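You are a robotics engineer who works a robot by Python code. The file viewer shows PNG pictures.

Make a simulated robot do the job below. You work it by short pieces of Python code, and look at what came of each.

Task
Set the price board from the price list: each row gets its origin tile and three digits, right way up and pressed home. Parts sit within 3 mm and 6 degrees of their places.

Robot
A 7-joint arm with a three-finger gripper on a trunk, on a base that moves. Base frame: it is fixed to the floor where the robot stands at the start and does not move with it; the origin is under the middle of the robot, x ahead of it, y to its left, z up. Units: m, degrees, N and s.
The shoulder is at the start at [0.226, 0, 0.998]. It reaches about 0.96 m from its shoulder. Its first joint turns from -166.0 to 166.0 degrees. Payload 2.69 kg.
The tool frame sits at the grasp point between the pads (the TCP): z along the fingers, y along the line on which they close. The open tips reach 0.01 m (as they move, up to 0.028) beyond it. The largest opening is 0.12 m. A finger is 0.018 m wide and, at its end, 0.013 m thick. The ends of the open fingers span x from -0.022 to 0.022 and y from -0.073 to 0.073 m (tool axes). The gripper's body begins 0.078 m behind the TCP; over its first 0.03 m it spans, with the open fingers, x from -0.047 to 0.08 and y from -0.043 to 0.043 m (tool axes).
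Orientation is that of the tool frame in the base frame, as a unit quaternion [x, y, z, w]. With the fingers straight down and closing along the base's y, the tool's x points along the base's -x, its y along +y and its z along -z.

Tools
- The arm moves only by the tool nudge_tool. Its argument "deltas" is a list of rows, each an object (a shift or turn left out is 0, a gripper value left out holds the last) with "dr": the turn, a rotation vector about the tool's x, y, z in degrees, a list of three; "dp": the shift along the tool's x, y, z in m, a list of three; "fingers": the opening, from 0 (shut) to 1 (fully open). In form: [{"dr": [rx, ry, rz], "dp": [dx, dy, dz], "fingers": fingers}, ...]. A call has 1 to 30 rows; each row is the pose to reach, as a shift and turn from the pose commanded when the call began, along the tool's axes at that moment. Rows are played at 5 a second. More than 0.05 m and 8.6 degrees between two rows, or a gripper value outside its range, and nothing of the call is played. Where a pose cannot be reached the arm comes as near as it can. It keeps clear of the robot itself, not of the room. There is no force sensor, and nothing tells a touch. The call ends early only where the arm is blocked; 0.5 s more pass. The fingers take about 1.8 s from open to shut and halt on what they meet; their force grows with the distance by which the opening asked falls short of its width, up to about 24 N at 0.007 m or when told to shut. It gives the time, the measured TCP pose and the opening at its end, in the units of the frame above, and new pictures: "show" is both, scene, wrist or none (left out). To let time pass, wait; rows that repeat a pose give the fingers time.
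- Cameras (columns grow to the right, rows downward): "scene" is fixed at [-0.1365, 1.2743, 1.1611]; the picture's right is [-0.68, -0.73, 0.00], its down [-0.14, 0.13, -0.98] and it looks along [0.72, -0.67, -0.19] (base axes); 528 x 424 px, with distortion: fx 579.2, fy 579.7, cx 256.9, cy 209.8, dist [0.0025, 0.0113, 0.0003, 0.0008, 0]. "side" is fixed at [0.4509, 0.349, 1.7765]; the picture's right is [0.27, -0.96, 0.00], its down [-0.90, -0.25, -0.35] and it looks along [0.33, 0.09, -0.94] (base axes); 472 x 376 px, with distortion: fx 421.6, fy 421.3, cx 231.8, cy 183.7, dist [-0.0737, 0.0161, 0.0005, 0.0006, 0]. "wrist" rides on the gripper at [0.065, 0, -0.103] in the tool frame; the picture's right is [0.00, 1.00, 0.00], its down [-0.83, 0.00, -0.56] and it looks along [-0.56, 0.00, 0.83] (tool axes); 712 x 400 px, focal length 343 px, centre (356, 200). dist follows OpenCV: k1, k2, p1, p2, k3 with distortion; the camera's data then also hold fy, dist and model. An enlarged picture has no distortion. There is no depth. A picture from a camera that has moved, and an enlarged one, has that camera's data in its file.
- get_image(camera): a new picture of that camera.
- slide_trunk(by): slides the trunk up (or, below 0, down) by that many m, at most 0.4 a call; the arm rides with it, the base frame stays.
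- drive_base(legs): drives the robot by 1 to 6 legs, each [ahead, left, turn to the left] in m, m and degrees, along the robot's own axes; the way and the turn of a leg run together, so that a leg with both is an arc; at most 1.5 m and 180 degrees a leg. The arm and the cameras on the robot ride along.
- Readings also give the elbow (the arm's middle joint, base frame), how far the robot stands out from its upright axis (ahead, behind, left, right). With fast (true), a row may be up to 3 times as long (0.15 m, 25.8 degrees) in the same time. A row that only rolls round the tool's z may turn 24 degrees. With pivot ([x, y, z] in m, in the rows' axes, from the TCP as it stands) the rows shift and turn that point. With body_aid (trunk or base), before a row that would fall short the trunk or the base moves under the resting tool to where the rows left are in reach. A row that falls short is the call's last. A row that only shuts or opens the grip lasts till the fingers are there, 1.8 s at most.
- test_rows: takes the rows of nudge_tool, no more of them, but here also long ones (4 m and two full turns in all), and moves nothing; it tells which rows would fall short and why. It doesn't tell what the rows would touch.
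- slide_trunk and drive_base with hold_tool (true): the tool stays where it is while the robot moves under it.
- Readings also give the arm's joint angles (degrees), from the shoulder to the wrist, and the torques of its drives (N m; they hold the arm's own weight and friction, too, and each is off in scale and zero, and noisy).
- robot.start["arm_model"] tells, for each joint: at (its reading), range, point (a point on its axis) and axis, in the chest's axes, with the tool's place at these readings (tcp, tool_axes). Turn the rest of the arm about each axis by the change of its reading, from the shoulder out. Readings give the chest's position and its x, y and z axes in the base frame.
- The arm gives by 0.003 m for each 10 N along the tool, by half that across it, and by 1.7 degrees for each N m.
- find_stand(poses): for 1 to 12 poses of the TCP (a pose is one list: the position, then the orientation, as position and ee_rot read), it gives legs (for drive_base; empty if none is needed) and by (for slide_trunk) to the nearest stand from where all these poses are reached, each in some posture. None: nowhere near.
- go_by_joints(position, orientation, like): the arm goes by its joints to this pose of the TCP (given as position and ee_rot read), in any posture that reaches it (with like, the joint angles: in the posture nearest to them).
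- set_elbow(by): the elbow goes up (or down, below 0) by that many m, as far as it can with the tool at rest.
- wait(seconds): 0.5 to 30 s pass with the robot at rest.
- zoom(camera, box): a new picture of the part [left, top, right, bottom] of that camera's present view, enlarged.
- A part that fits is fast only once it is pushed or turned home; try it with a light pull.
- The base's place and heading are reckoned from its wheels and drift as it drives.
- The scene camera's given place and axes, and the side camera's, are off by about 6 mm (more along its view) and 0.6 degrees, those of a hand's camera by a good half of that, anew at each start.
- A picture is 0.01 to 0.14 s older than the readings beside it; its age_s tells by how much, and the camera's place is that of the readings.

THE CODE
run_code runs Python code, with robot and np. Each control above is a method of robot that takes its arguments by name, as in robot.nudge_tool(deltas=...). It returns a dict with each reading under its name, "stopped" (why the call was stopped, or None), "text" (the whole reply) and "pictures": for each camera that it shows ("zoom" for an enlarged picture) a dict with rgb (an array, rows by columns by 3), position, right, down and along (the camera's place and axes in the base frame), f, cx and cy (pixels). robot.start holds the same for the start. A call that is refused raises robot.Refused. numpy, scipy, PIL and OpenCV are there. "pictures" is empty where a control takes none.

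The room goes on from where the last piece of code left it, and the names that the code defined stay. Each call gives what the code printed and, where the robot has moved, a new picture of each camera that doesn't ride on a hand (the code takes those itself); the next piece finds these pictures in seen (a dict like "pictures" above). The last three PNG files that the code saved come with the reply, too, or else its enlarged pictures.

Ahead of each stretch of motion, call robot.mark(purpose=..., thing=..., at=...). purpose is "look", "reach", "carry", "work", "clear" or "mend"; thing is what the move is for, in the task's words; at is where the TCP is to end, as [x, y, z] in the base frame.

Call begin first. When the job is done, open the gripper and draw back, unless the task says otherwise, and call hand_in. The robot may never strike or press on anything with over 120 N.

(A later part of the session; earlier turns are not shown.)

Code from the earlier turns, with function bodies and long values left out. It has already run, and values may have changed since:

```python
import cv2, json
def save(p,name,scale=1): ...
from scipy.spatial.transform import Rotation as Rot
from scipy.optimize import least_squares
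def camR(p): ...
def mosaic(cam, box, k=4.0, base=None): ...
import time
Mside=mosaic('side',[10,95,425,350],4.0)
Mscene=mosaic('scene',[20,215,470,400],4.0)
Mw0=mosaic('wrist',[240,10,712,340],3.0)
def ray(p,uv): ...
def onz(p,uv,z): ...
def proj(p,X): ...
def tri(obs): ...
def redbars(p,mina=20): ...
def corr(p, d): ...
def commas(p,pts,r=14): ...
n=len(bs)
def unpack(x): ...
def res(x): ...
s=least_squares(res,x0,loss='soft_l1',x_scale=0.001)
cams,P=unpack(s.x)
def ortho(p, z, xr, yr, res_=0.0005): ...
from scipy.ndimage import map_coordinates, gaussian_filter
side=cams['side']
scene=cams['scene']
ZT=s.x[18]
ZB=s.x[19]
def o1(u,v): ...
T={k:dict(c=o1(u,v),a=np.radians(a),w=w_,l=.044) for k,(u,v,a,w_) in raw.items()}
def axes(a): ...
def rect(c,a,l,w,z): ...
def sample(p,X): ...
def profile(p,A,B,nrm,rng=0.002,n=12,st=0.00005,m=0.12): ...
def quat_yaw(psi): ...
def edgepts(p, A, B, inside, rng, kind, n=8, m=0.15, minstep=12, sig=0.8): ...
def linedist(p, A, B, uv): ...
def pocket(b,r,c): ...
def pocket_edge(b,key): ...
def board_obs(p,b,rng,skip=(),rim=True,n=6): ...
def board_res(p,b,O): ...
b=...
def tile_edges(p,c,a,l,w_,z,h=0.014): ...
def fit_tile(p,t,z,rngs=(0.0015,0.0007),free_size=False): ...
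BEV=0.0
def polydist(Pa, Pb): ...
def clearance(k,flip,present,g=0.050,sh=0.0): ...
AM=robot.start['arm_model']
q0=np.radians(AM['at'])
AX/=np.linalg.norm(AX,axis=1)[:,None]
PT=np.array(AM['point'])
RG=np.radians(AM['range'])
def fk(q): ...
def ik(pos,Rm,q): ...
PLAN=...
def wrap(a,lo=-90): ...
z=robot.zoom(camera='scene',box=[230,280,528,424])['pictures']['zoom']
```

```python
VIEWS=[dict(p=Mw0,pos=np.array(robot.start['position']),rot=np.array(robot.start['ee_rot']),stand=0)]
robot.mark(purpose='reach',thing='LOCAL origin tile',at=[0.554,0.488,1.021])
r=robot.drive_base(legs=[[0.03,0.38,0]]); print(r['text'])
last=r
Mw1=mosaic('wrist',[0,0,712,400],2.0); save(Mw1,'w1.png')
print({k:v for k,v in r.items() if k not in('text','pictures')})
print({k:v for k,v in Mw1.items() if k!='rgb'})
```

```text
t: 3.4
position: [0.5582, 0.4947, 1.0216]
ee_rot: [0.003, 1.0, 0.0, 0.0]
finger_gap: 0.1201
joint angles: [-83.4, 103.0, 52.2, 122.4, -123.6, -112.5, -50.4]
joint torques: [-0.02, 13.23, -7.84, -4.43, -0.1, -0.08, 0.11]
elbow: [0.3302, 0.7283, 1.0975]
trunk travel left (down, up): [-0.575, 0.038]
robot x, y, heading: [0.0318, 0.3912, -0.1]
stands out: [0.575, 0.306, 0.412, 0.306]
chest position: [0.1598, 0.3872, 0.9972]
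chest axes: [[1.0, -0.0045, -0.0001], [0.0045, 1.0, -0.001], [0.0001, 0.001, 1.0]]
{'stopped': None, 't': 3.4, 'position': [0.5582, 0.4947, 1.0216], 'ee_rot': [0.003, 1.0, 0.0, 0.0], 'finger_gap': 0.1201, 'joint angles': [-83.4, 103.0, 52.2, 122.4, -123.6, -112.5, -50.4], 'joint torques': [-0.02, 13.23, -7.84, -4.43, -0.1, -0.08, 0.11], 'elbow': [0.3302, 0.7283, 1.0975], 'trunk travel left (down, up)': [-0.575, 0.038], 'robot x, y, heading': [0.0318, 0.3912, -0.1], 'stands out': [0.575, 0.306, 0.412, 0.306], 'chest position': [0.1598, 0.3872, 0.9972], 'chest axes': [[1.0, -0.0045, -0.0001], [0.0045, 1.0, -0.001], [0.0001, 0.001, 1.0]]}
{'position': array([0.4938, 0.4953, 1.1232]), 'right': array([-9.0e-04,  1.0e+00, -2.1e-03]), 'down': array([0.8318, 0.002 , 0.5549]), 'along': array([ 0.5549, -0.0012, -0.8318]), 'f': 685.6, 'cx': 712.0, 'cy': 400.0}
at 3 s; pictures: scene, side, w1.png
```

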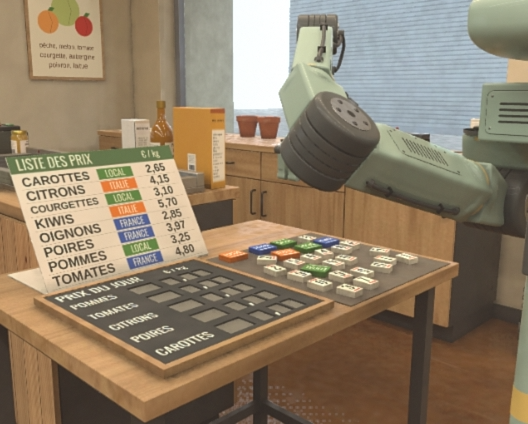

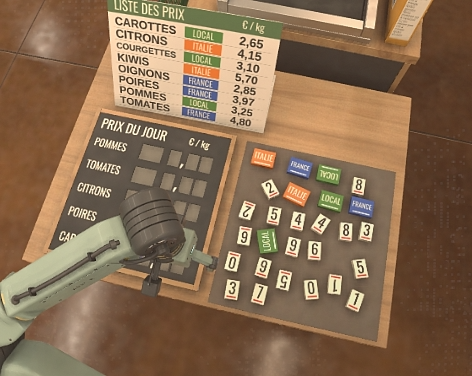

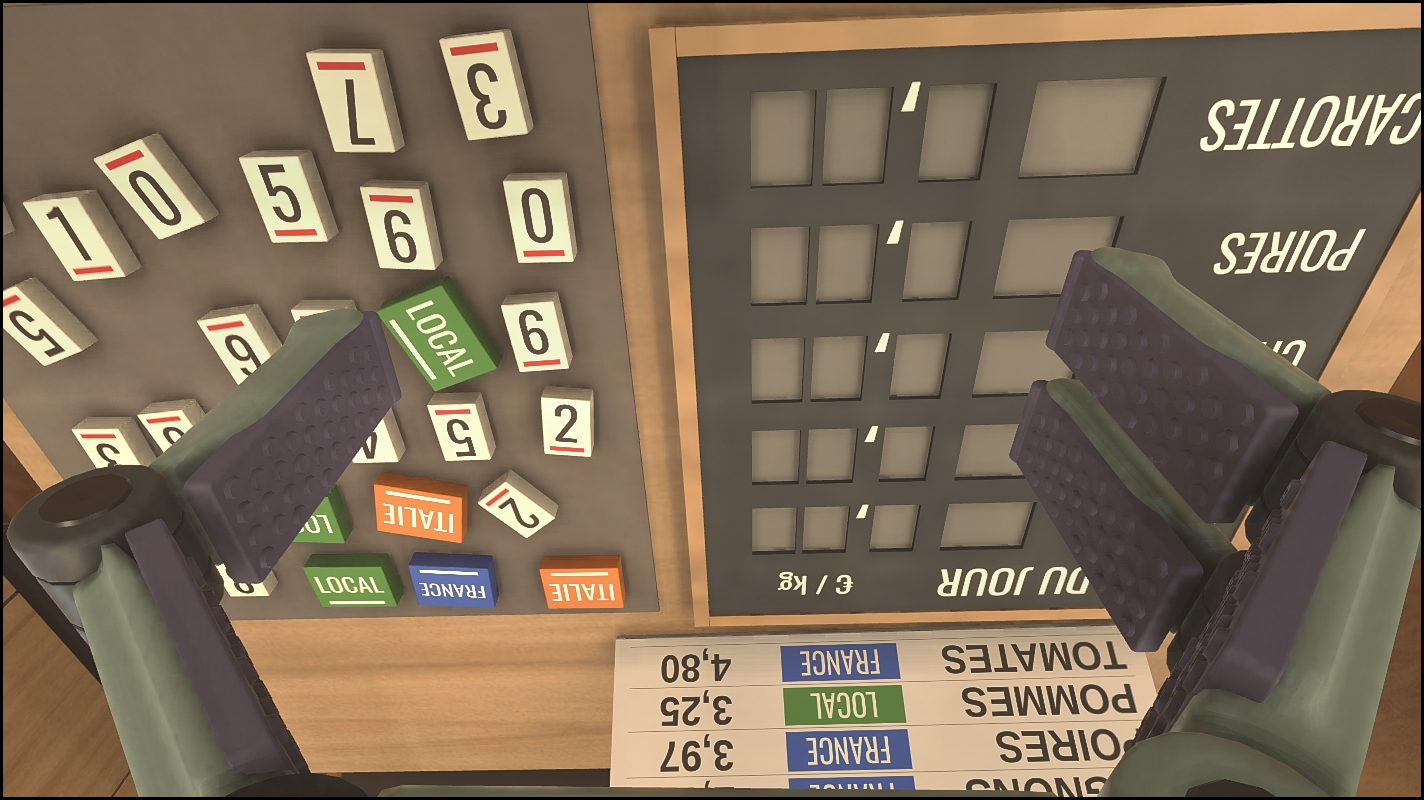

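```python
CAMT=np.array([0.065,0,-0.103]); _al=np.array([-0.065,0,0.097]); 
def toolpose(r): return np.array(r['position']),Rot.from_quat(r['ee_rot'])
for p,r_ in ((Mw0,robot.start),(Mw1,last)):
    P_,R_=toolpose(r_); print(R_.inv().apply(p['position']-P_),np.round(R_.inv().apply(camR(p)),4))
NOM=dict(position=CAMT,right=np.array([0,1.,0]),down=np.array([-np.cos(0.591),0,-np.sin(0.591)]),along=np.array([-np.sin(0.591),0,np.cos(0.591)]))
def tipz(g): return 0.028-0.055+np.sqrt(0.055**2-(g/2-0.0193)**2)
def finger_mask(p,g,held=None,camT=None,grow=0.002):
    c=dict(NOM if camT is None else camT); c.update(f=p['f'],cx=p['cx'],cy=p['cy'])
    m=np.zeros(p['rgb'].shape[:2],np.uint8); zt=tipz(g)
    def hull(pts):
        pts=np.array(pts); d=(pts-c['position'])@c['along']; pts=pts[d>0.005]
        cv2.fillConvexPoly(m,cv2.convexHull(np.clip(proj(c,pts),-20000,20000).astype(np.int32)),1)
    for xc,sg in ((0,-1),(.013,1),(-.013,1)):
        X=(xc-.009-grow,xc+.009+grow)
        hull([[x,sg*y,z] for x in X for y in (g/2-grow*0.5,g/2+.013+grow) for z in (zt+grow,zt-.045)])
        hull([[x,sg*y,z] for x in (X[0]-.002,X[1]+.002) for y in (g/2-grow*0.5,g/2+.021+grow) for z in (zt-.034,zt-.056)])
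        hull([[x,sg*y,z] for x in X for y,z in ((g/2-.002,zt-.045),(g/2+.021,zt-.05),(.016,-.078),(.042,-.078))])
    hull([[x,y,-.078] for x in (-.047,.03) for y in (-.043,.043)])
    if held is not None: hull(held)
    return m>0
Mw0['mask']=finger_mask(Mw0,.12); Mw1['mask']=finger_mask(Mw1,.12)
# tile features: edges 0-3 outline, 4-7 bar.  G=[bar offset d, bar len d, bar thick d, same for origin, rho, beta0, beta1, l, wd, wo]
G=np.array([-.0163,.0215,.0032,-.0157,.042,.0033,.0007,.0003,.0002,.044,.030,.058])
EN=np.array([[0,1],[1,0],[0,-1],[-1,0]])[[1,2,3,0]]  # outward normals (u,v) of edges 0..3 of rect()
SG=np.array([(1,1),(1,-1),(-1,-1),(-1,1)],float)
def tile_segs(c,a,z,big,e,k,G):
    # vectorised over observations
    big=np.asarray(big,bool); isbar=e>=4; e4=e%4
    off=np.where(isbar,np.where(big,G[3],G[0]),0.)
    l=np.where(isbar,np.where(big,G[5],G[2]),G[9]); w_=np.where(isbar,np.where(big,G[4],G[1]),np.where(big,G[11],G[10]))
    ins=np.where(isbar,0,np.where(k<0,G[6]*(1-k-np.sqrt(1+k*k)),G[7]+G[8]*k))
    l=l-2*ins; w_=w_-2*ins
    u=np.c_[np.cos(a),np.sin(a)]; v=np.c_[-np.sin(a),np.cos(a)]
    def pt(S): return np.c_[c+u*(off+S[:,0]*l/2)[:,None]+v*(S[:,1]*w_/2)[:,None],z]
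    return pt(SG[e4]),pt(SG[(e4+1)%4])
def tile_obs(p,t,z,rng,G,n=6,edges=range(8)):
    big=t['w']>.04; O=[]; top=rect(t['c'],t['a'],.044,t['w'],z); u,v=axes(t['a'])
    uv=proj(p,top.mean(0))[0]; H,W=p['rgb'].shape[:2]
    if not(-150<uv[0]<W+150 and -150<uv[1]<H+150): return O
    for e in edges:
        o=np.r_[u*EN[e%4][0]+v*EN[e%4][1],0]; vv=np.array(p['position'])-(top[e%4]+top[(e+1)%4])/2; k=(vv@o)/vv[2]
        A,B=tile_segs(t['c'][None],np.array([t['a']]),np.array([z]),[big],np.array([e]),np.array([k]),G); A=A[0];B=B[0]; I=(A+B)/2-o*0.001
        if e>=4: q=edgepts(p,A,B,I,min(rng,0.0014),1 if big else -1,n=n if e%2==0 else 2,m=0.15 if e%2==0 else 0.42,minstep=20)
        elif k<-0.02: q=edgepts(p,A,B,I,rng,0,n=n)
        elif k>0.15: q=edgepts(p,A,B,I,min(rng,k*0.006),1,n=n,minstep=8)
        else: q=[]
        O+=[(e,k,x_) for x_ in q]
    return O
def collect(p,names,TT,b,G,rng,board=True,skip=(),zt=None):
    O=dict(tn=[],e=[],k=[],uv=[])
    for nm in names:
        for e,k,q in tile_obs(p,TT[nm],TT[nm]['z'],rng,G):
            O['tn'].append(nm);O['e'].append(e);O['k'].append(k);O['uv'].append(q)
    for kk in ('e','k','uv'): O[kk]=np.array(O[kk])
    Ob=board_obs(p,b,rng,skip=skip) if board else []
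    O['bk']=np.array([k for k,_ in Ob]).reshape(-1,4); O['buv']=np.array([q for _,q in Ob])
    return O
def board_segs(b,K):
    r,c,e,low=K.T; u,v=axes(b[2])
    cen=b[:2]+u*((2-r)*b[5])[:,None]+v*np.array([0,b[6],b[7],b[8]])[c][:,None]; w_=np.where(c==0,b[10],b[11]); z=b[3]-low*b[4]
    def pt(S): return np.c_[cen+u*(S[:,0]*b[9]/2)[:,None]+v*(S[:,1]*w_/2)[:,None],z]
    return pt(SG[e]),pt(SG[(e+1)%4])
def view_res(p,O,TT,b,G):
    r=[np.zeros(0)]
    if len(O['tn']):
        nm=O['tn']
        if 'ix' not in O: O['un']=sorted(set(nm)); O['ix']=np.array([O['un'].index(k) for k in nm])
        S=np.array([[*TT[k]['c'],TT[k]['a'],TT[k]['z'],TT[k]['w']] for k in O['un']])[O['ix']]
        A,B=tile_segs(S[:,:2],S[:,2],S[:,3],S[:,4]>.04,O['e'],O['k'],G); r.append(linedist(p,A,B,O['uv']))
    if len(O['bk']):
        A,B=board_segs(b,O['bk']); r.append(linedist(p,A,B,O['buv']))
    return np.concatenate(r)
def locate(p,names,TT,b,G,rngs=(0.004,0.002,0.001,0.0006),skip=(),board=True,sp=0.003,sr=0.01):
    d=np.zeros(6)
    for rng in rngs:
        O=collect(corr(p,d),names,TT,b,G,rng,skip=skip,board=board)
        ss=least_squares(lambda x:np.r_[view_res(corr(p,x),O,TT,b,G)/max(1e-4,rng/8),x[:3]/sp,x[3:]/sr],d,loss='cauchy' if rng<0.003 else 'soft_l1',x_scale=1e-3); d=ss.x
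    return corr(p,d),d,O,np.median(np.abs(ss.fun[:-6]))*0.1
def overlay(p,names,TT,b,O=None,name='ov.png',scale=1):
    im=p['rgb'].copy()
    if 'mask' in p: im[p['mask']]=(im[p['mask']]*0.6+np.array([60,0,0])).astype(np.uint8)
    def poly(Q,col):
        if ((Q-p['position'])@p['along']).min()>0.02: cv2.polylines(im,[(proj(p,Q)*16).astype(np.int32)],True,col,1,cv2.LINE_AA,4)
    for k in names: poly(rect(TT[k]['c'],TT[k]['a'],.044,TT[k]['w'],TT[k]['z']),(255,0,255))
    for r in range(5):
        for c in range(4):
            cen,l,w_=pocket(b,r,c); poly(rect(cen,b[2],l,w_,b[3]),(0,255,255))
    if O is not None:
        for q in list(O['uv'])+list(O['buv']): cv2.circle(im,(int(round(q[0])),int(round(q[1]))),1,(0,255,0),-1)
    save(im,name,scale)
for t in T.values(): t['z']=ZT
dHE=s.x[12:18].copy()
for M in (Mw0,Mw1): M['f32']=M['rgb'].astype(np.float32)
# rough start for the new view from the red bars
p1=corr(Mw1,dHE); bb=np.array([c for c,a in redbars(Mw1,60)]); X1=onz(p1,bb,ZT)
dd=P[:n,None,:2]-X1[None,:,:2]; j=np.linalg.norm(dd,axis=2).argmin(0); off=np.median(dd[j,np.arange(len(j))],0); print(off)
p1['position']=p1['position']+np.r_[off,0]
pw1,d,O,m=locate(p1,T,T,b,G); print(np.round(d*1000,2),m,len(O['uv']),len(O['buv'])); overlay(pw1,T,T,b,O)
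pw0,d,O,m=locate(corr(Mw0,dHE),T,T,b,G,board=False); print(np.round(d*1000,2),m,len(O['uv']))
```

```text
[ 6.53000000e-02  9.53996046e-05 -1.02300395e-01] [[ 0.0055  1.     -0.002 ]
 [-0.8305  0.0035 -0.5569]
 [-0.5568  0.0048  0.8306]]
[ 0.06440244  0.00021359 -0.1016    ] [[ 0.0069  1.      0.0021]
 [-0.8318  0.007  -0.5549]
 [-0.5549  0.0021  0.8318]]
[-0.00165567 -0.00393423]
[-0.72 -0.61 -0.33 -2.8   1.46  1.76] 0.09674916789268839 646 586
[-0.56 -0.49  0.33 -1.26  1.92  0.96] 0.1483555760663062 720
at 3 s; pictures: ov.png
```

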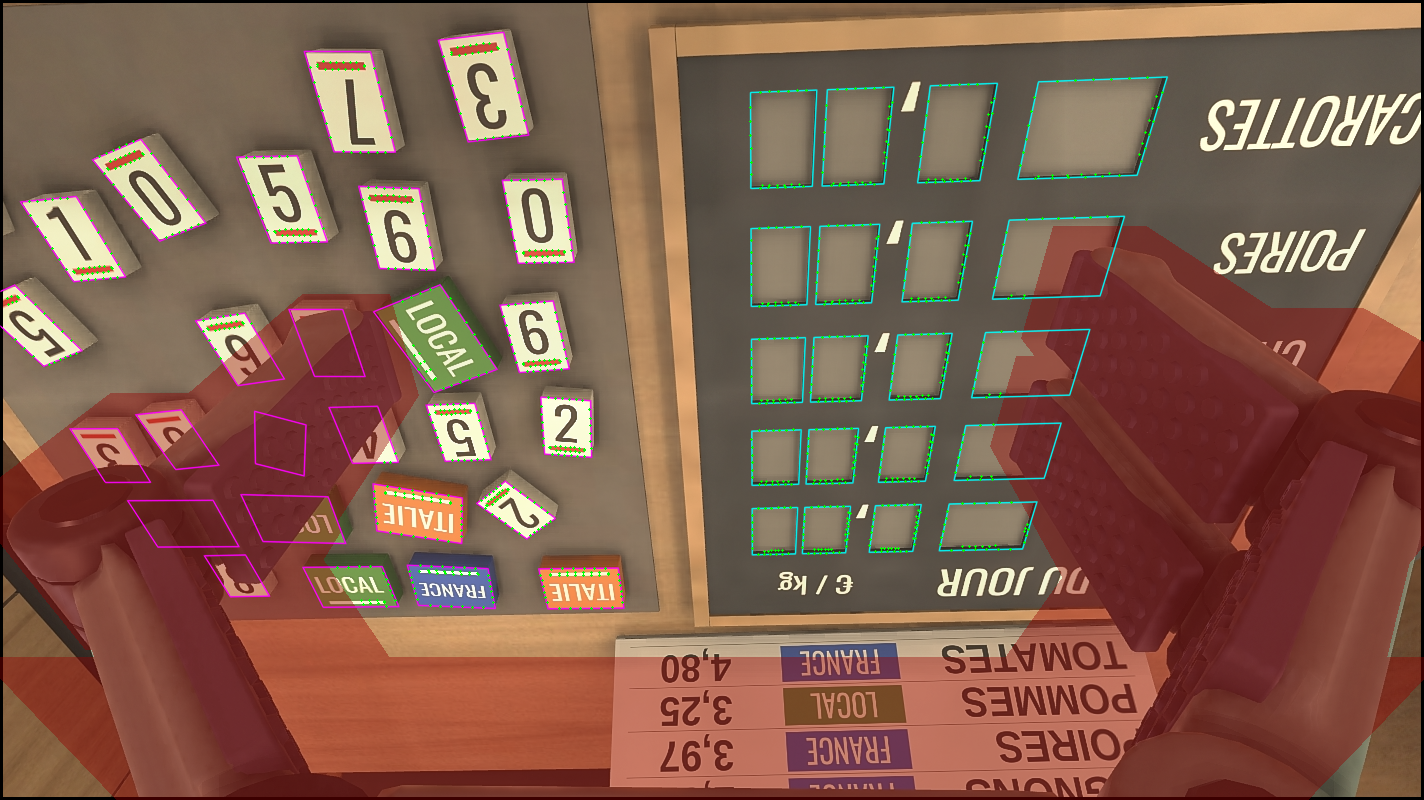

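```python
for M in (Mw0,Mw1,pw0,pw1): M['cx']-=0.5; M['cy']-=0.5
NAMES=list(T)
def BA(views,T,b,G,rngs=(0.0008,0.0006),free=None):
    # views: list of dict(p, names, skip, board, sig)
    from scipy.sparse import lil_matrix
    for rng in rngs:
        Os=[collect(v['p'],v['names'],T,b,G,rng,skip=v.get('skip',()),board=v.get('board',True)) for v in views]
        nv=len(views); x0=np.r_[np.zeros(6*nv),b,G,T[NAMES[0]]['z'],np.concatenate([[*T[k]['c'],T[k]['a']] for k in NAMES])]
        def un(x):
            o=6*nv; bb=x[o:o+12]; GG=x[o+12:o+24]; z=x[o+24]; S=x[o+25:].reshape(-1,3)
            return [corr(v['p'],x[6*i:6*i+6]) for i,v in enumerate(views)],bb,GG,{k:dict(c=S[i,:2],a=S[i,2],z=z,w=T[k]['w'],l=.044) for i,k in enumerate(NAMES)}
        sg=np.r_[np.full(6*nv,0.01),[1e-5,1e-5,1e-5,1e-5,1e-3,1e-2,1e-2,1e-2,1e-2,1e-2,1e-2,1e-2],np.full(12,1e-3),1e-2,np.tile([2e-3,2e-3,.03],len(NAMES))]
        def f(x):
            ps,bb,GG,TT=un(x)
            return np.concatenate([view_res(p,O,TT,bb,GG)/v['sig'] for p,O,v in zip(ps,Os,views)]+[(x-x0)/sg,[(bb[5]-.066)/1e-6]])
        ss=least_squares(f,x0,loss='soft_l1',x_scale=1e-3,max_nfev=25)
        ps,b,G,T=un(ss.x)
        for v,p,O in zip(views,ps,Os): v['p']=p; v['res']=np.median(np.abs(view_res(p,O,T,b,G)))*1000
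    return T,b,G
Vs=[dict(p=side,names=[k for k in NAMES if k!='1_a'],sig=1e-4),dict(p=scene,names=NAMES,sig=1.5e-4),dict(p=pw0,names=NAMES,board=False,sig=.7e-4),dict(p=pw1,names=NAMES,sig=.7e-4)]
t0=time.time(); T,b,G=BA(Vs,T,b,G); print(time.time()-t0)
print([v['res'] for v in Vs]); print(np.round(b*1000,2)); print(np.round(G*1000,2)); print(T['LO_b'])
def delta(p,q):
    R=camR(p); return np.r_[R@(q['position']-p['position']),Rot.from_matrix((camR(q)@R.T).T).as_rotvec()]
for v,M in zip(Vs,(Mside,Mscene,Mw0,Mw1)): print(np.round((v['p']['position']-M['position'])*1000,2),np.round(delta(M,v['p'])*1000,2))
```

```text
42.01605820655823
[np.float64(0.04632594713840372), np.float64(0.04352348554736244), np.float64(0.0312358988986845), np.float64(0.04432067126665231)]
[ 698.28  676.29   40.55  775.31    3.67   66.    -63.99 -111.98 -147.93
   45.05   59.16   31.1 ]
[-16.5   21.7    3.31 -16.5   42.06   3.32   0.8    0.12  -0.62  43.73
  29.82  57.48]
{'c': array([0.8247004 , 0.20184896]), 'a': np.float64(-0.025000228015848912), 'z': np.float64(0.7785408022208598), 'w': 0.058, 'l': 0.044}
[-3.32  0.2   6.17] [-1.08  0.82 -6.88 -0.51 -4.94  3.77]
[ 2.88 -1.27 -0.12] [-1.02 -0.46  2.95 -7.13  2.56 -3.48]
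[-1.   -1.97  0.01] [-1.96 -0.84 -0.57 -1.91  0.26 -5.99]
[-3.24 -5.64  0.16] [-5.64 -2.62 -1.92 -4.09  0.69 -4.26]
at 3 s; pictures: none, as the robot has not moved
```

```python
CMD=dict(p=np.array(last['position']),R=quat_yaw(np.radians(90.26)),psi=90.26,f=1.0)
LOG=[]
def play(rows,show=None):
    # rows: (position, Rotation, fingers) in my command frame
    global last
    Ri=CMD['R'].inv()
    D=[dict(dp=[float(x) for x in Ri.apply(p_-CMD['p'])],dr=[float(x) for x in (Ri*R_).as_rotvec(degrees=True)],fingers=float(f_)) for p_,R_,f_ in rows]
    r=robot.nudge_tool(deltas=D) if show is None else robot.nudge_tool(deltas=D,show=show)
    CMD['p'],CMD['R'],CMD['f']=np.array(rows[-1][0]),rows[-1][1],rows[-1][2]
    y=CMD['R'].apply([0,1,0]); CMD['psi']=wrap(np.degrees(np.arctan2(y[1],y[0])),-80)
    last=r; P_,R_=toolpose(r)
    print('t',r['t'],'rows',len(D),'meas-cmd mm',np.round((P_-CMD['p'])*1000,1),'deg',np.round((R_*CMD['R'].inv()).as_rotvec(degrees=True),2),'gap',r['finger_gap'],'q',r['joint angles'],'stop',r['stopped'])
    LOG.append(dict(cmd=(CMD['p'].copy(),CMD['R']),r={k:v for k,v in r.items() if k!='pictures'}))
    if r['stopped']: print(r['text']); raise RuntimeError('stopped')
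    return r
def rounded(pts,rad):
    out=[np.array(pts[0],float)]
    for i in range(1,len(pts)-1):
        a,c,d=[np.array(x,float) for x in pts[i-1:i+2]]; la,ld=np.linalg.norm(a-c),np.linalg.norm(d-c)
        ra,rd=rad[i-1]; s_=c+(a-c)/la*min(ra,la); e_=c+(d-c)/ld*min(rd,ld)
        out+=list(np.linspace(out[-1],s_,60)[1:]); t=np.linspace(0,1,60)[1:,None]
        out+=list((1-t)**2*s_+2*t*(1-t)*c+t*t*e_)
    out+=list(np.linspace(out[-1],pts[-1],60)[1:])
    return np.array(out)
def timed(Pth,psi,vmax=0.045,rmax=8.3,acc=0.012,v0=0.006,v1=0.004):
    # speeds per row; returns fractional indices of the rows
    ds=np.maximum(np.linalg.norm(np.diff(Pth,axis=0),axis=1),1e-9); dr=np.abs(np.diff(psi))
    ds=np.maximum(ds,dr/rmax*vmax); S=np.cumsum(ds)-ds/2; L=ds.sum()
    v=np.minimum(vmax,np.minimum(np.sqrt(v0**2+2*acc*S),np.sqrt(v1**2+2*acc*(L-S))))
    tt=np.r_[0,np.cumsum(ds/v)]; N=int(np.ceil(tt[-1]))
    return np.interp(np.linspace(0,tt[-1],N+1)[1:],tt,np.arange(len(Pth)))
def path_rows(pts,rad,R1,psi1,f1=None,rmax=8.3,fwin=(0.1,0.8),**kw):
    Pth=rounded(pts,rad); h=np.r_[0,np.cumsum(np.linalg.norm(np.diff(Pth[:,:2],axis=0),axis=1))]; h/=max(h[-1],1e-9)
    psi=CMD['psi']+(psi1-CMD['psi'])*h; ix=timed(Pth,psi,rmax=rmax,**kw); I=np.arange(len(Pth))
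    E0=(CMD['R']*quat_yaw(np.radians(CMD['psi'])).inv()).as_rotvec(); E1=(R1*quat_yaw(np.radians(psi1)).inv()).as_rotvec()
    rows=[]
    for i in ix:
        hh=np.interp(i,I,h); f_=CMD['f'] if f1 is None else CMD['f']+(f1-CMD['f'])*np.clip((hh-fwin[0])/(fwin[1]-fwin[0]),0,1)
        rows.append((np.array([np.interp(i,I,Pth[:,k]) for k in range(3)]),Rot.from_rotvec(E0+(E1-E0)*hh)*quat_yaw(np.radians(np.interp(i,I,psi))),f_))
    return rows
def wristview(k=2.0,box=None):
    if box is None: box=[178,100,534,300]
    z=robot.zoom(camera='wrist',box=box)['pictures']['zoom']; z=dict(z); z['cx']-=0.5; z['cy']-=0.5
    return z
ZT=T['LO_b']['z']
off=np.array([0.003,0.005,0.0])
tg=np.r_[T['LO_b']['c'],ZT+0.028+0.022]+off; psi=np.degrees(T['LO_b']['a'])
rows=path_rows([CMD['p'],tg+[0,0,0.05],tg],[(0.2,0.04)],quat_yaw(np.radians(psi)),psi,f1=0.052/0.12,fwin=(0.0,0.9))
print(len(rows),np.round(rows[-1][0],4))
robot.mark(purpose='reach',thing='LOCAL origin tile',at=[float(x) for x in tg])
r=play(rows)
Mw2=mosaic('wrist',[0,0,712,400],2.0); Mw2['cx']-=.5; Mw2['cy']-=.5; save(Mw2,'w2.png')
```

```text
15 [0.8277 0.2068 0.8285]
t 6.9 rows 15 meas-cmd mm [-1.2 -3.2  0.3] deg [ 0.    0.16 -0.51] gap 0.0514 q [-22.2, 93.7, 84.7, 79.3, -92.8, -95.9, 34.2] stop None
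at 7 s; pictures: scene, side, w2.png
```

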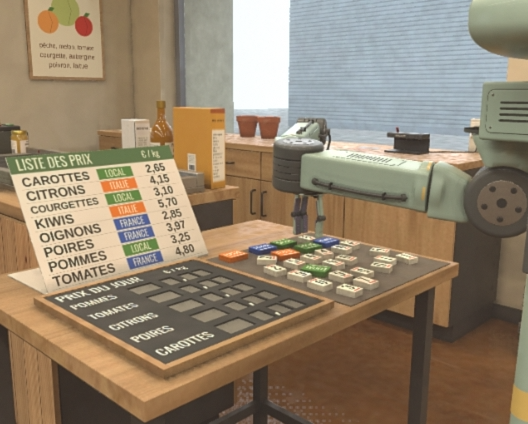

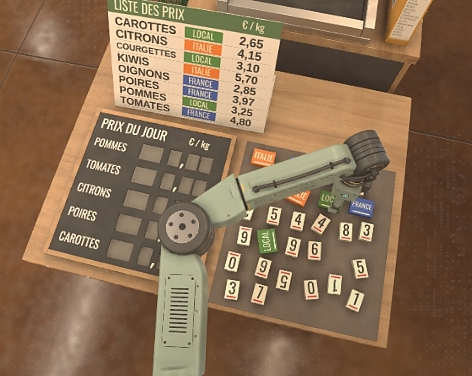

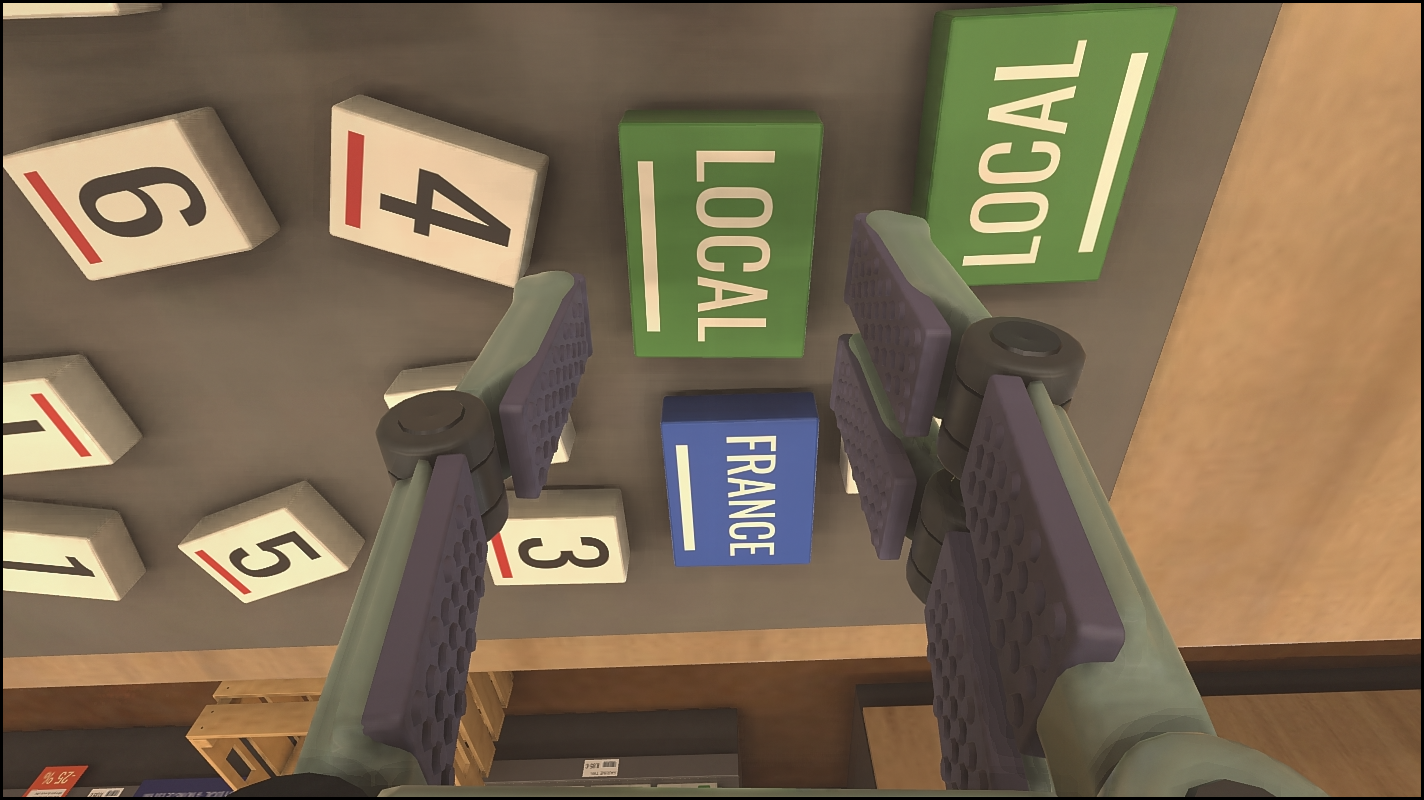

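```python
P_,R_=toolpose(last); print(R_.inv().apply(Mw2['position']-P_),np.round(R_.inv().apply(camR(Mw2)),4))
print('vs cmd',CMD['R'].inv().apply(Mw2['position']-CMD['p']),np.round(CMD['R'].inv().apply(camR(Mw2)),4))
print(last['text'])
Mw2['mask']=finger_mask(Mw2,.052); Mw2['f32']=Mw2['rgb'].astype(np.float32)
p2=corr(Mw2,np.array([-.002,-.001,-.001,-.003,0.0005,-.005])); p2['position']=p2['position']+[-.002,-.0035,0]
pw2,d,O,m=locate(p2,NAMES,T,b,G,board=False); print(np.round(d*1000,2),m,len(O['uv'])); overlay(pw2,NAMES,T,b,O)
print(np.round((pw2['position']-Mw2['position'])*1000,2),np.round(delta(Mw2,pw2)*1000,2))
side,scene,pw0,pw1=[v['p'] for v in Vs]
dscene=delta(Mscene,scene); dside=delta(Mside,side)
def fixedzoom(cam,X,half=0.06):
    base=scene if cam=='scene' else side; raw=robot.start['pictures'][cam]
    uv=proj(dict(base,f=raw['f'],cx=raw['cx'],cy=raw['cy']),X)[0]; H,W=raw['rgb'].shape[:2]
    if cam=='side':
        xn=(uv-[raw['cx'],raw['cy']])/raw['f']; r2=xn@xn; uv=xn*(1-0.0737*r2+0.0161*r2*r2)*raw['f']+[raw['cx'],raw['cy']]
    hw=half*raw['f']/((X-base['position'])@base['along']); hh=hw*H/W
    z=robot.zoom(camera=cam,box=[float(uv[0]-hw),float(uv[1]-hh),float(uv[0]+hw),float(uv[1]+hh)])['pictures']['zoom']
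    return corr(dict(z),dscene if cam=='scene' else dside)
zs=fixedzoom('scene',np.r_[T['LO_b']['c'],0.80],0.07); save(zs,'a.png',2.5)
zw=wristview(box=[245,85,485,225]); save(zw,'b.png',2)
```

```text
[ 0.06553199 -0.00031512 -0.10290267] [[ 5.300e-03  1.000e+00 -2.000e-04]
 [-8.310e-01  4.200e-03 -5.563e-01]
 [-5.563e-01  3.100e-03  8.310e-01]]
vs cmd [ 0.06225658 -0.00055684 -0.1031592 ] [[-0.0036  1.      0.0026]
 [-0.831  -0.0016 -0.5563]
 [-0.5563 -0.0042  0.831 ]]
t: 6.9
position: [0.8265, 0.2036, 0.8288]
ee_rot: [0.719, 0.695, -0.001, -0.001]
finger_gap: 0.0514
joint angles: [-22.2, 93.7, 84.7, 79.3, -92.8, -95.9, 34.2]
joint torques: [-0.33, 20.62, -10.37, -0.7, 0.06, 0.06, 0.08]
elbow: [0.6041, 0.4896, 1.0239]
joints allow a turn about the tool's z of: [130.0, -210.0]
trunk travel left (down, up): [-0.575, 0.038]
robot x, y, heading: [0.0317, 0.3908, -0.1]
stands out: [0.844, 0.306, 0.306, 0.306]
chest position: [0.1592, 0.3869, 0.9988]
chest axes: [[1.0, -0.0046, 0.0001], [0.0046, 1.0, 0.0], [-0.0001, 0.0, 1.0]]
[ 0.56  2.9   2.23 -0.59 -0.55 -0.09] 0.03465799977037049 263
[-3.48 -5.72  0.04] [-3.32  4.85  3.21 -3.59 -0.05 -5.09]
at 7 s; pictures: ov.png, a.png, b.png
```

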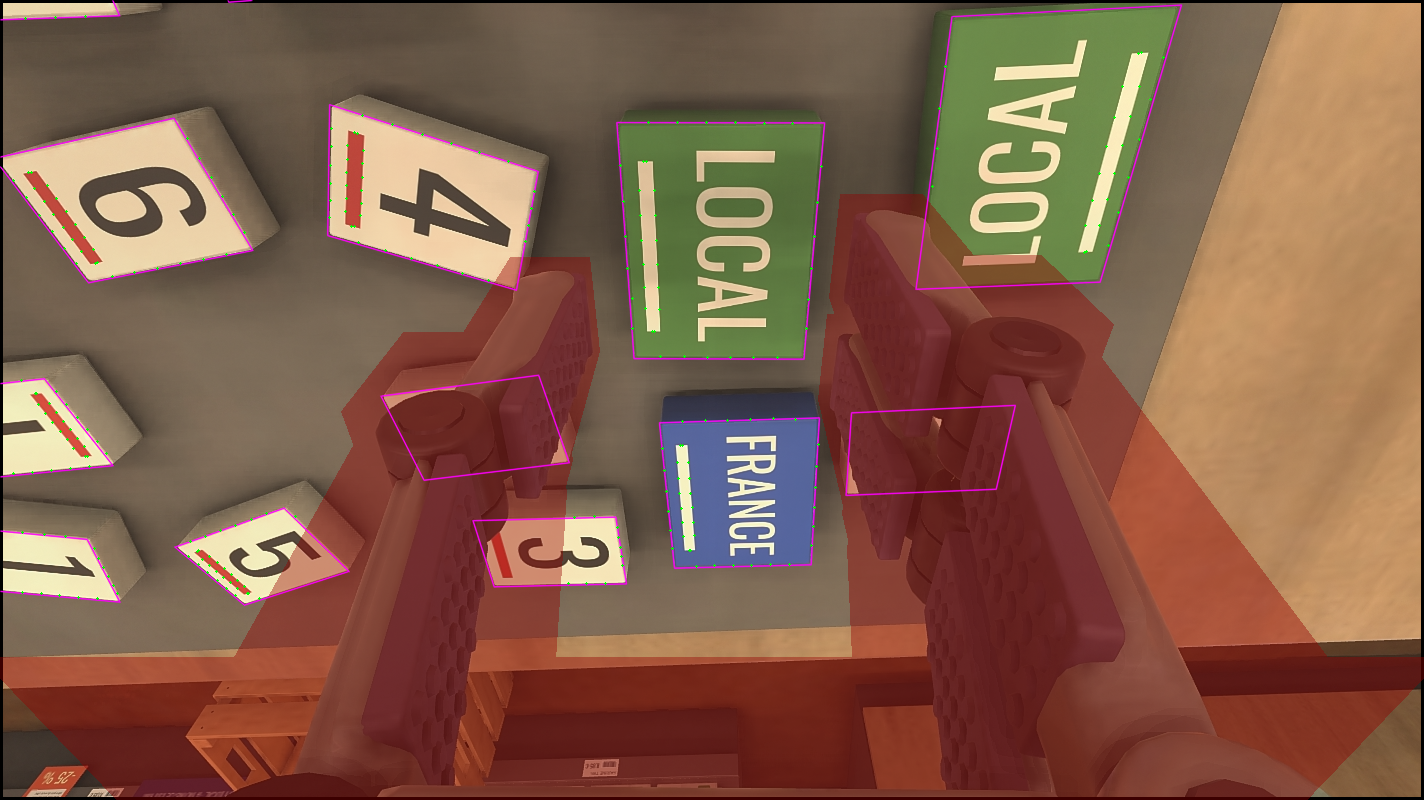

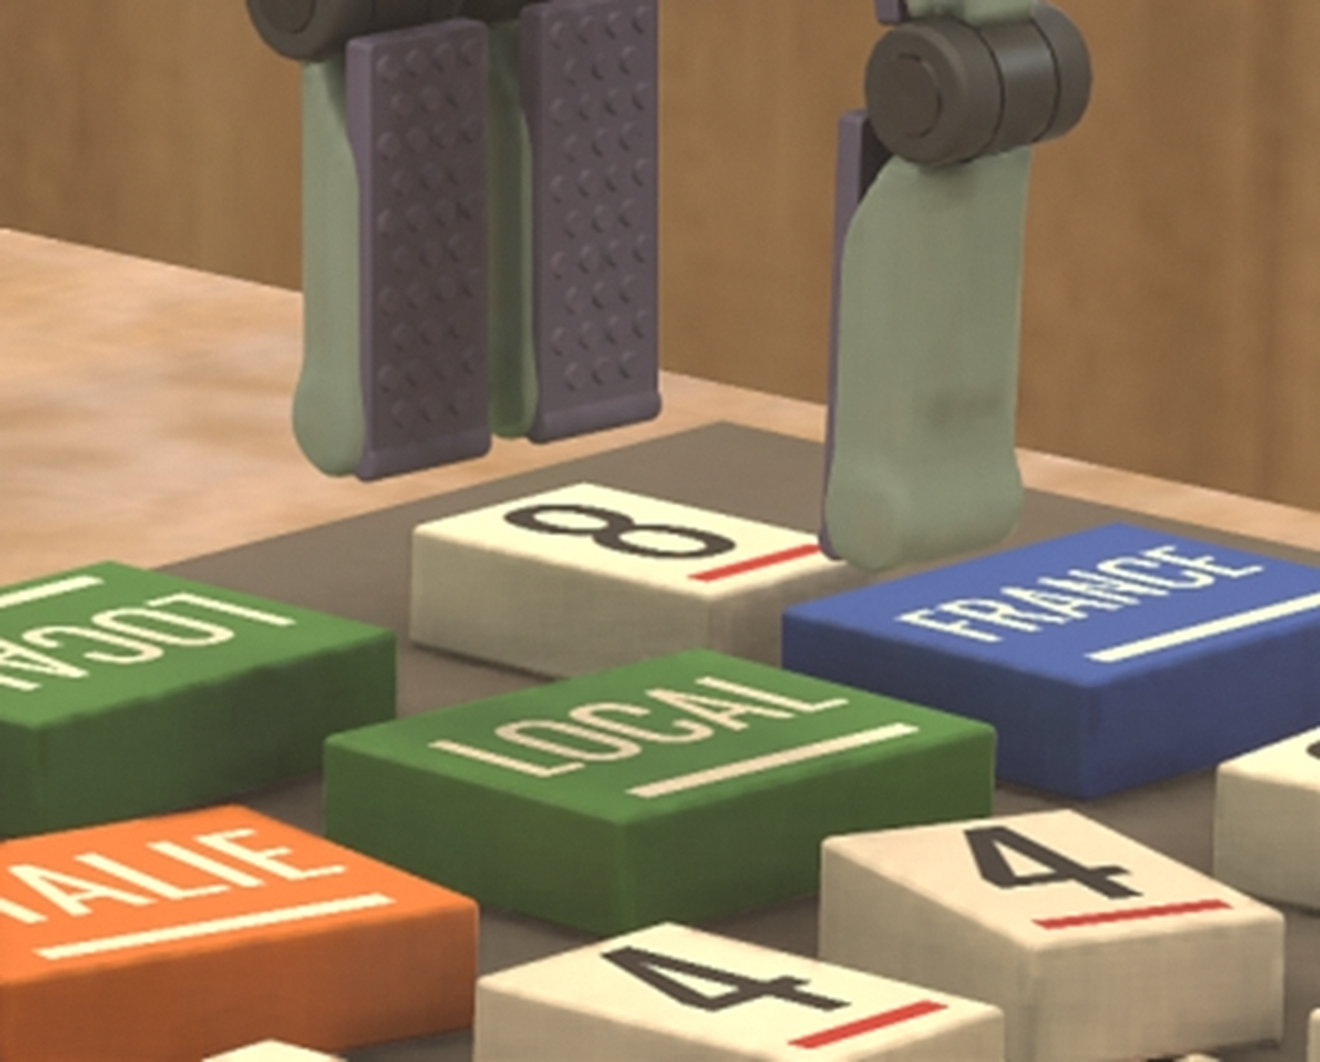

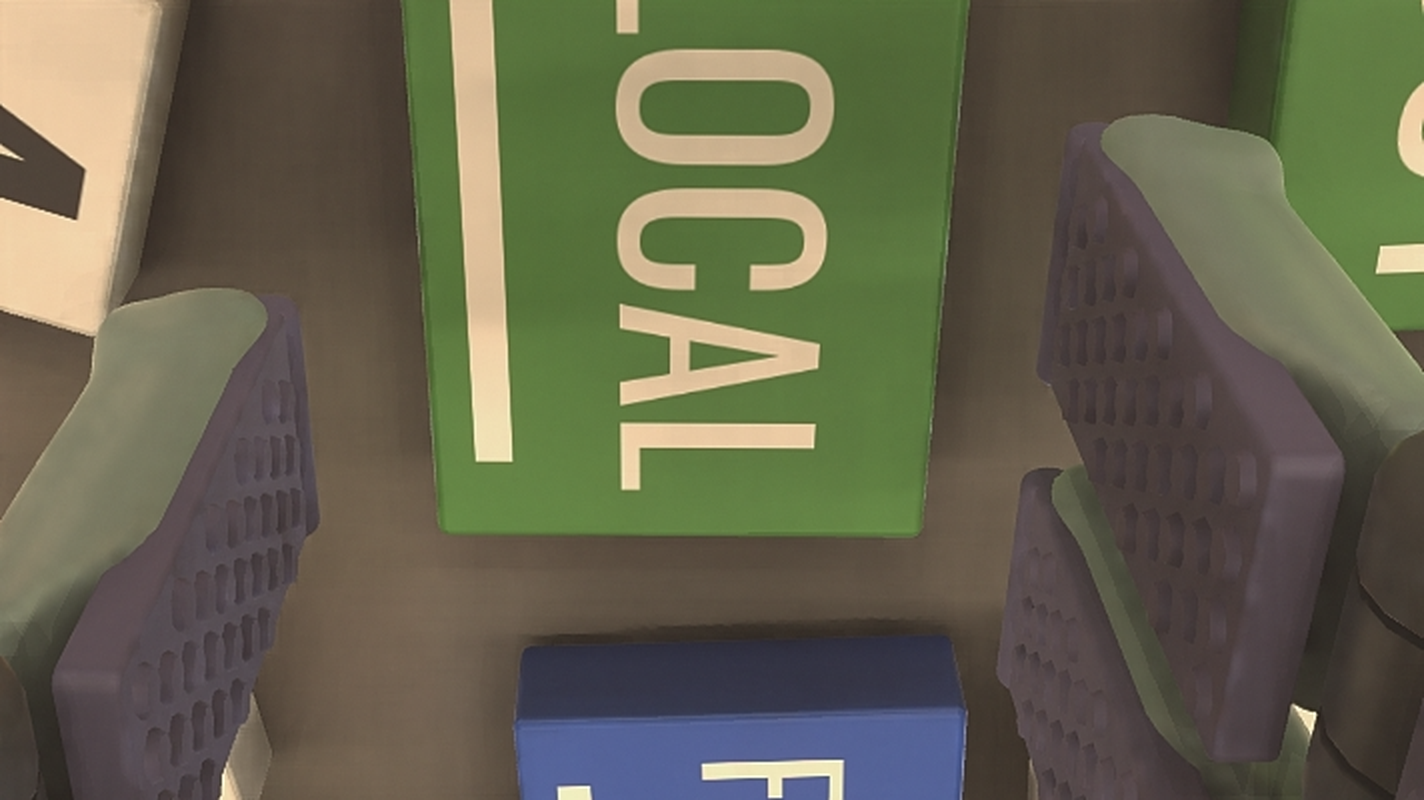

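```python
zw2=dict(zw); 
for k in ('position','right','down','along'): zw2[k]=pw2[k]
# true camera in the tool frame: given mount (mean of three readings) with the fitted turn
GM=[(toolpose(r_)[1].inv().apply(p['position']-toolpose(r_)[0]),toolpose(r_)[1].inv().apply(camR(p))) for p,r_ in ((Mw0,robot.start),(Mw1,{'position':[0.5582,0.4947,1.0216],'ee_rot':[0.003,1,0,0]}),(Mw2,last))]
def orth(M): U,_,V=np.linalg.svd(M); return U@V
gR=orth(np.mean([g[1] for g in GM],0)); GIV=dict(position=np.mean([g[0] for g in GM],0),right=gR[0],down=gR[1],along=gR[2])
CT=corr(GIV,np.array([0,0,0,-.0037,.0003,-.005])); print({k:np.round(v,4) for k,v in CT.items()})
def tool_from_cam(p,CT):
    R=orth(camR(p)).T@camR(CT)   # tool -> world
    return p['position']-R@CT['position'],Rot.from_matrix(R)
tp,tR=tool_from_cam(pw2,CT); print(tp,(tR*quat_yaw(T['LO_b']['a']).inv()).as_rotvec(degrees=True),T['LO_b'])
for us,uw in (((364,476),(1077,128)),((489,453),(1042,378)),((537,438),(1026,472)),((659,414),(1002,680)),((826,556),(290,298))):
    X,e=tri([(zs,(np.array(us)+.5)/2.5-.5),(zw2,(np.array(uw)+.5)/2-.5)]); print(np.round(X,4),np.round(tR.inv().apply(X-tp)*1000,1),e)
for us in ((324,741),(701,648),(995,728),(625,822)):
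    print(np.round(onz(zs,(np.array(us)+.5)/2.5-.5,ZT),4))
print(np.round(rect(T['LO_b']['c'],T['LO_b']['a'],.044,.058,ZT),4))
print((proj(zs,rect(T['LO_b']['c'],T['LO_b']['a'],.044,.058,ZT))+.5)*2.5-.5)
```

```text
{'position': array([ 0.0651, -0.    , -0.1023]), 'right': array([0.0102, 0.9999, 0.0025]), 'down': array([-0.829 ,  0.0099, -0.5591]), 'along': array([-0.5591,  0.0037,  0.8291])}
[0.82265653 0.19833134 0.82948882] [-0.00724843  0.17086692 -0.55483114] {'c': array([0.8247004 , 0.20184896]), 'a': np.float64(-0.025000228015848912), 'z': np.float64(0.7785408022208598), 'w': 0.058, 'l': 0.044}
[0.8513 0.2193 0.8042] [22.  28.  25.2] [array([ 0.7, -0.3]), array([ 1.6, -1.6])]
[0.8505 0.2008 0.8038] [ 3.5 27.8 25.6] [array([ 0.2, -0.3]), array([ 0.8, -0.8])]
[0.8499 0.1937 0.8045] [-3.7 27.5 24.9] [array([ 0.7, -0.5]), array([ 1.4, -1.6])]
[0.8495 0.1747 0.8041] [-22.6  27.8  25.3] [array([ 0.4, -0.5]), array([ 0.8, -1.1])]
[0.7969 0.2077 0.8036] [  8.5 -26.   26. ] [array([-1.4,  0.2]), array([-1.2,  1.6])]
[[0.8451 0.2319 0.7785]]
[[0.8444 0.1731 0.7785]]
[[0.8008 0.175  0.7785]]
[[0.8018 0.2322 0.7785]]
[[0.8474 0.2303 0.7785]
 [0.846  0.1723 0.7785]
 [0.802  0.1734 0.7785]
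 [0.8034 0.2314 0.7785]]
[[317.23892633 733.50736261]
 [694.29728129 643.43099235]
 [995.4116313  722.70599702]
 [617.7885602  816.8655047 ]]
at 7 s; pictures: none, as the robot has not moved
```

```python
TIP=0.026; YC=0.0008; GD=0.0075
PAIRS=[]   # (command pos, command rot, seen pos, seen rot)
def note_pair(tp,tR): PAIRS.append((CMD['p'].copy(),CMD['R'],tp.copy(),tR))
note_pair(tp,tR)
def local_cmd(tp,tR,wp,wR):
    # command pose that takes the tool from its seen pose (tp,tR) to (wp,wR)
    Yi=CMD['R']*tR.inv()
    return CMD['p']+Yi.apply(wp-tp),Yi*wR
def slerp(R0,R1,t): return Rot.from_rotvec((R1*R0.inv()).as_rotvec()*t)*R0
def down_rows(p1,R1,fr=(0.22,0.52,0.77,0.92,1.0),lat=(0.55,0.95,1,1,1),p0=None,R0=None,f=None):
    p0=CMD['p'] if p0 is None else p0; R0=CMD['R'] if R0 is None else R0; f=CMD['f'] if f is None else f
    zax=R1.apply([0,0,1]); d=p1-p0; dz=zax*(d@zax); dl=d-dz
    return [(p0+dz*a+dl*l,slerp(R0,R1,l),f) for a,l in zip(fr,lat)]
t=T['LO_b']; wR=quat_yaw(t['a']); wp=np.r_[t['c'],ZT-GD]-wR.apply([0,YC,TIP])
p1,R1=local_cmd(tp,tR,wp,wR); print(np.round((p1-CMD['p'])*1000,1))
rows=down_rows(p1,R1); rows+=[rows[-1],(p1,R1,0.30)]
robot.mark(purpose='reach',thing='LOCAL origin tile',at=[float(x) for x in p1])
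r=play(rows)
Mw3=mosaic('wrist',[0,0,712,400],2.0); Mw3['cx']-=.5; Mw3['cy']-=.5; save(Mw3,'w3.png')
zs=fixedzoom('scene',np.r_[T['LO_b']['c'],0.79],0.07); save(zs,'a.png',2.5)
```

```text
[  1.3   3.6 -32.4]
t 9.3 rows 7 meas-cmd mm [-2.8 -4.6  0.5] deg [ 0.07  0.09 -0.58] gap 0.0439 q [-22.9, 91.1, 87.1, 80.7, -90.3, -93.1, 33.3] stop None
at 9 s; pictures: scene, side, w3.png, a.png
```

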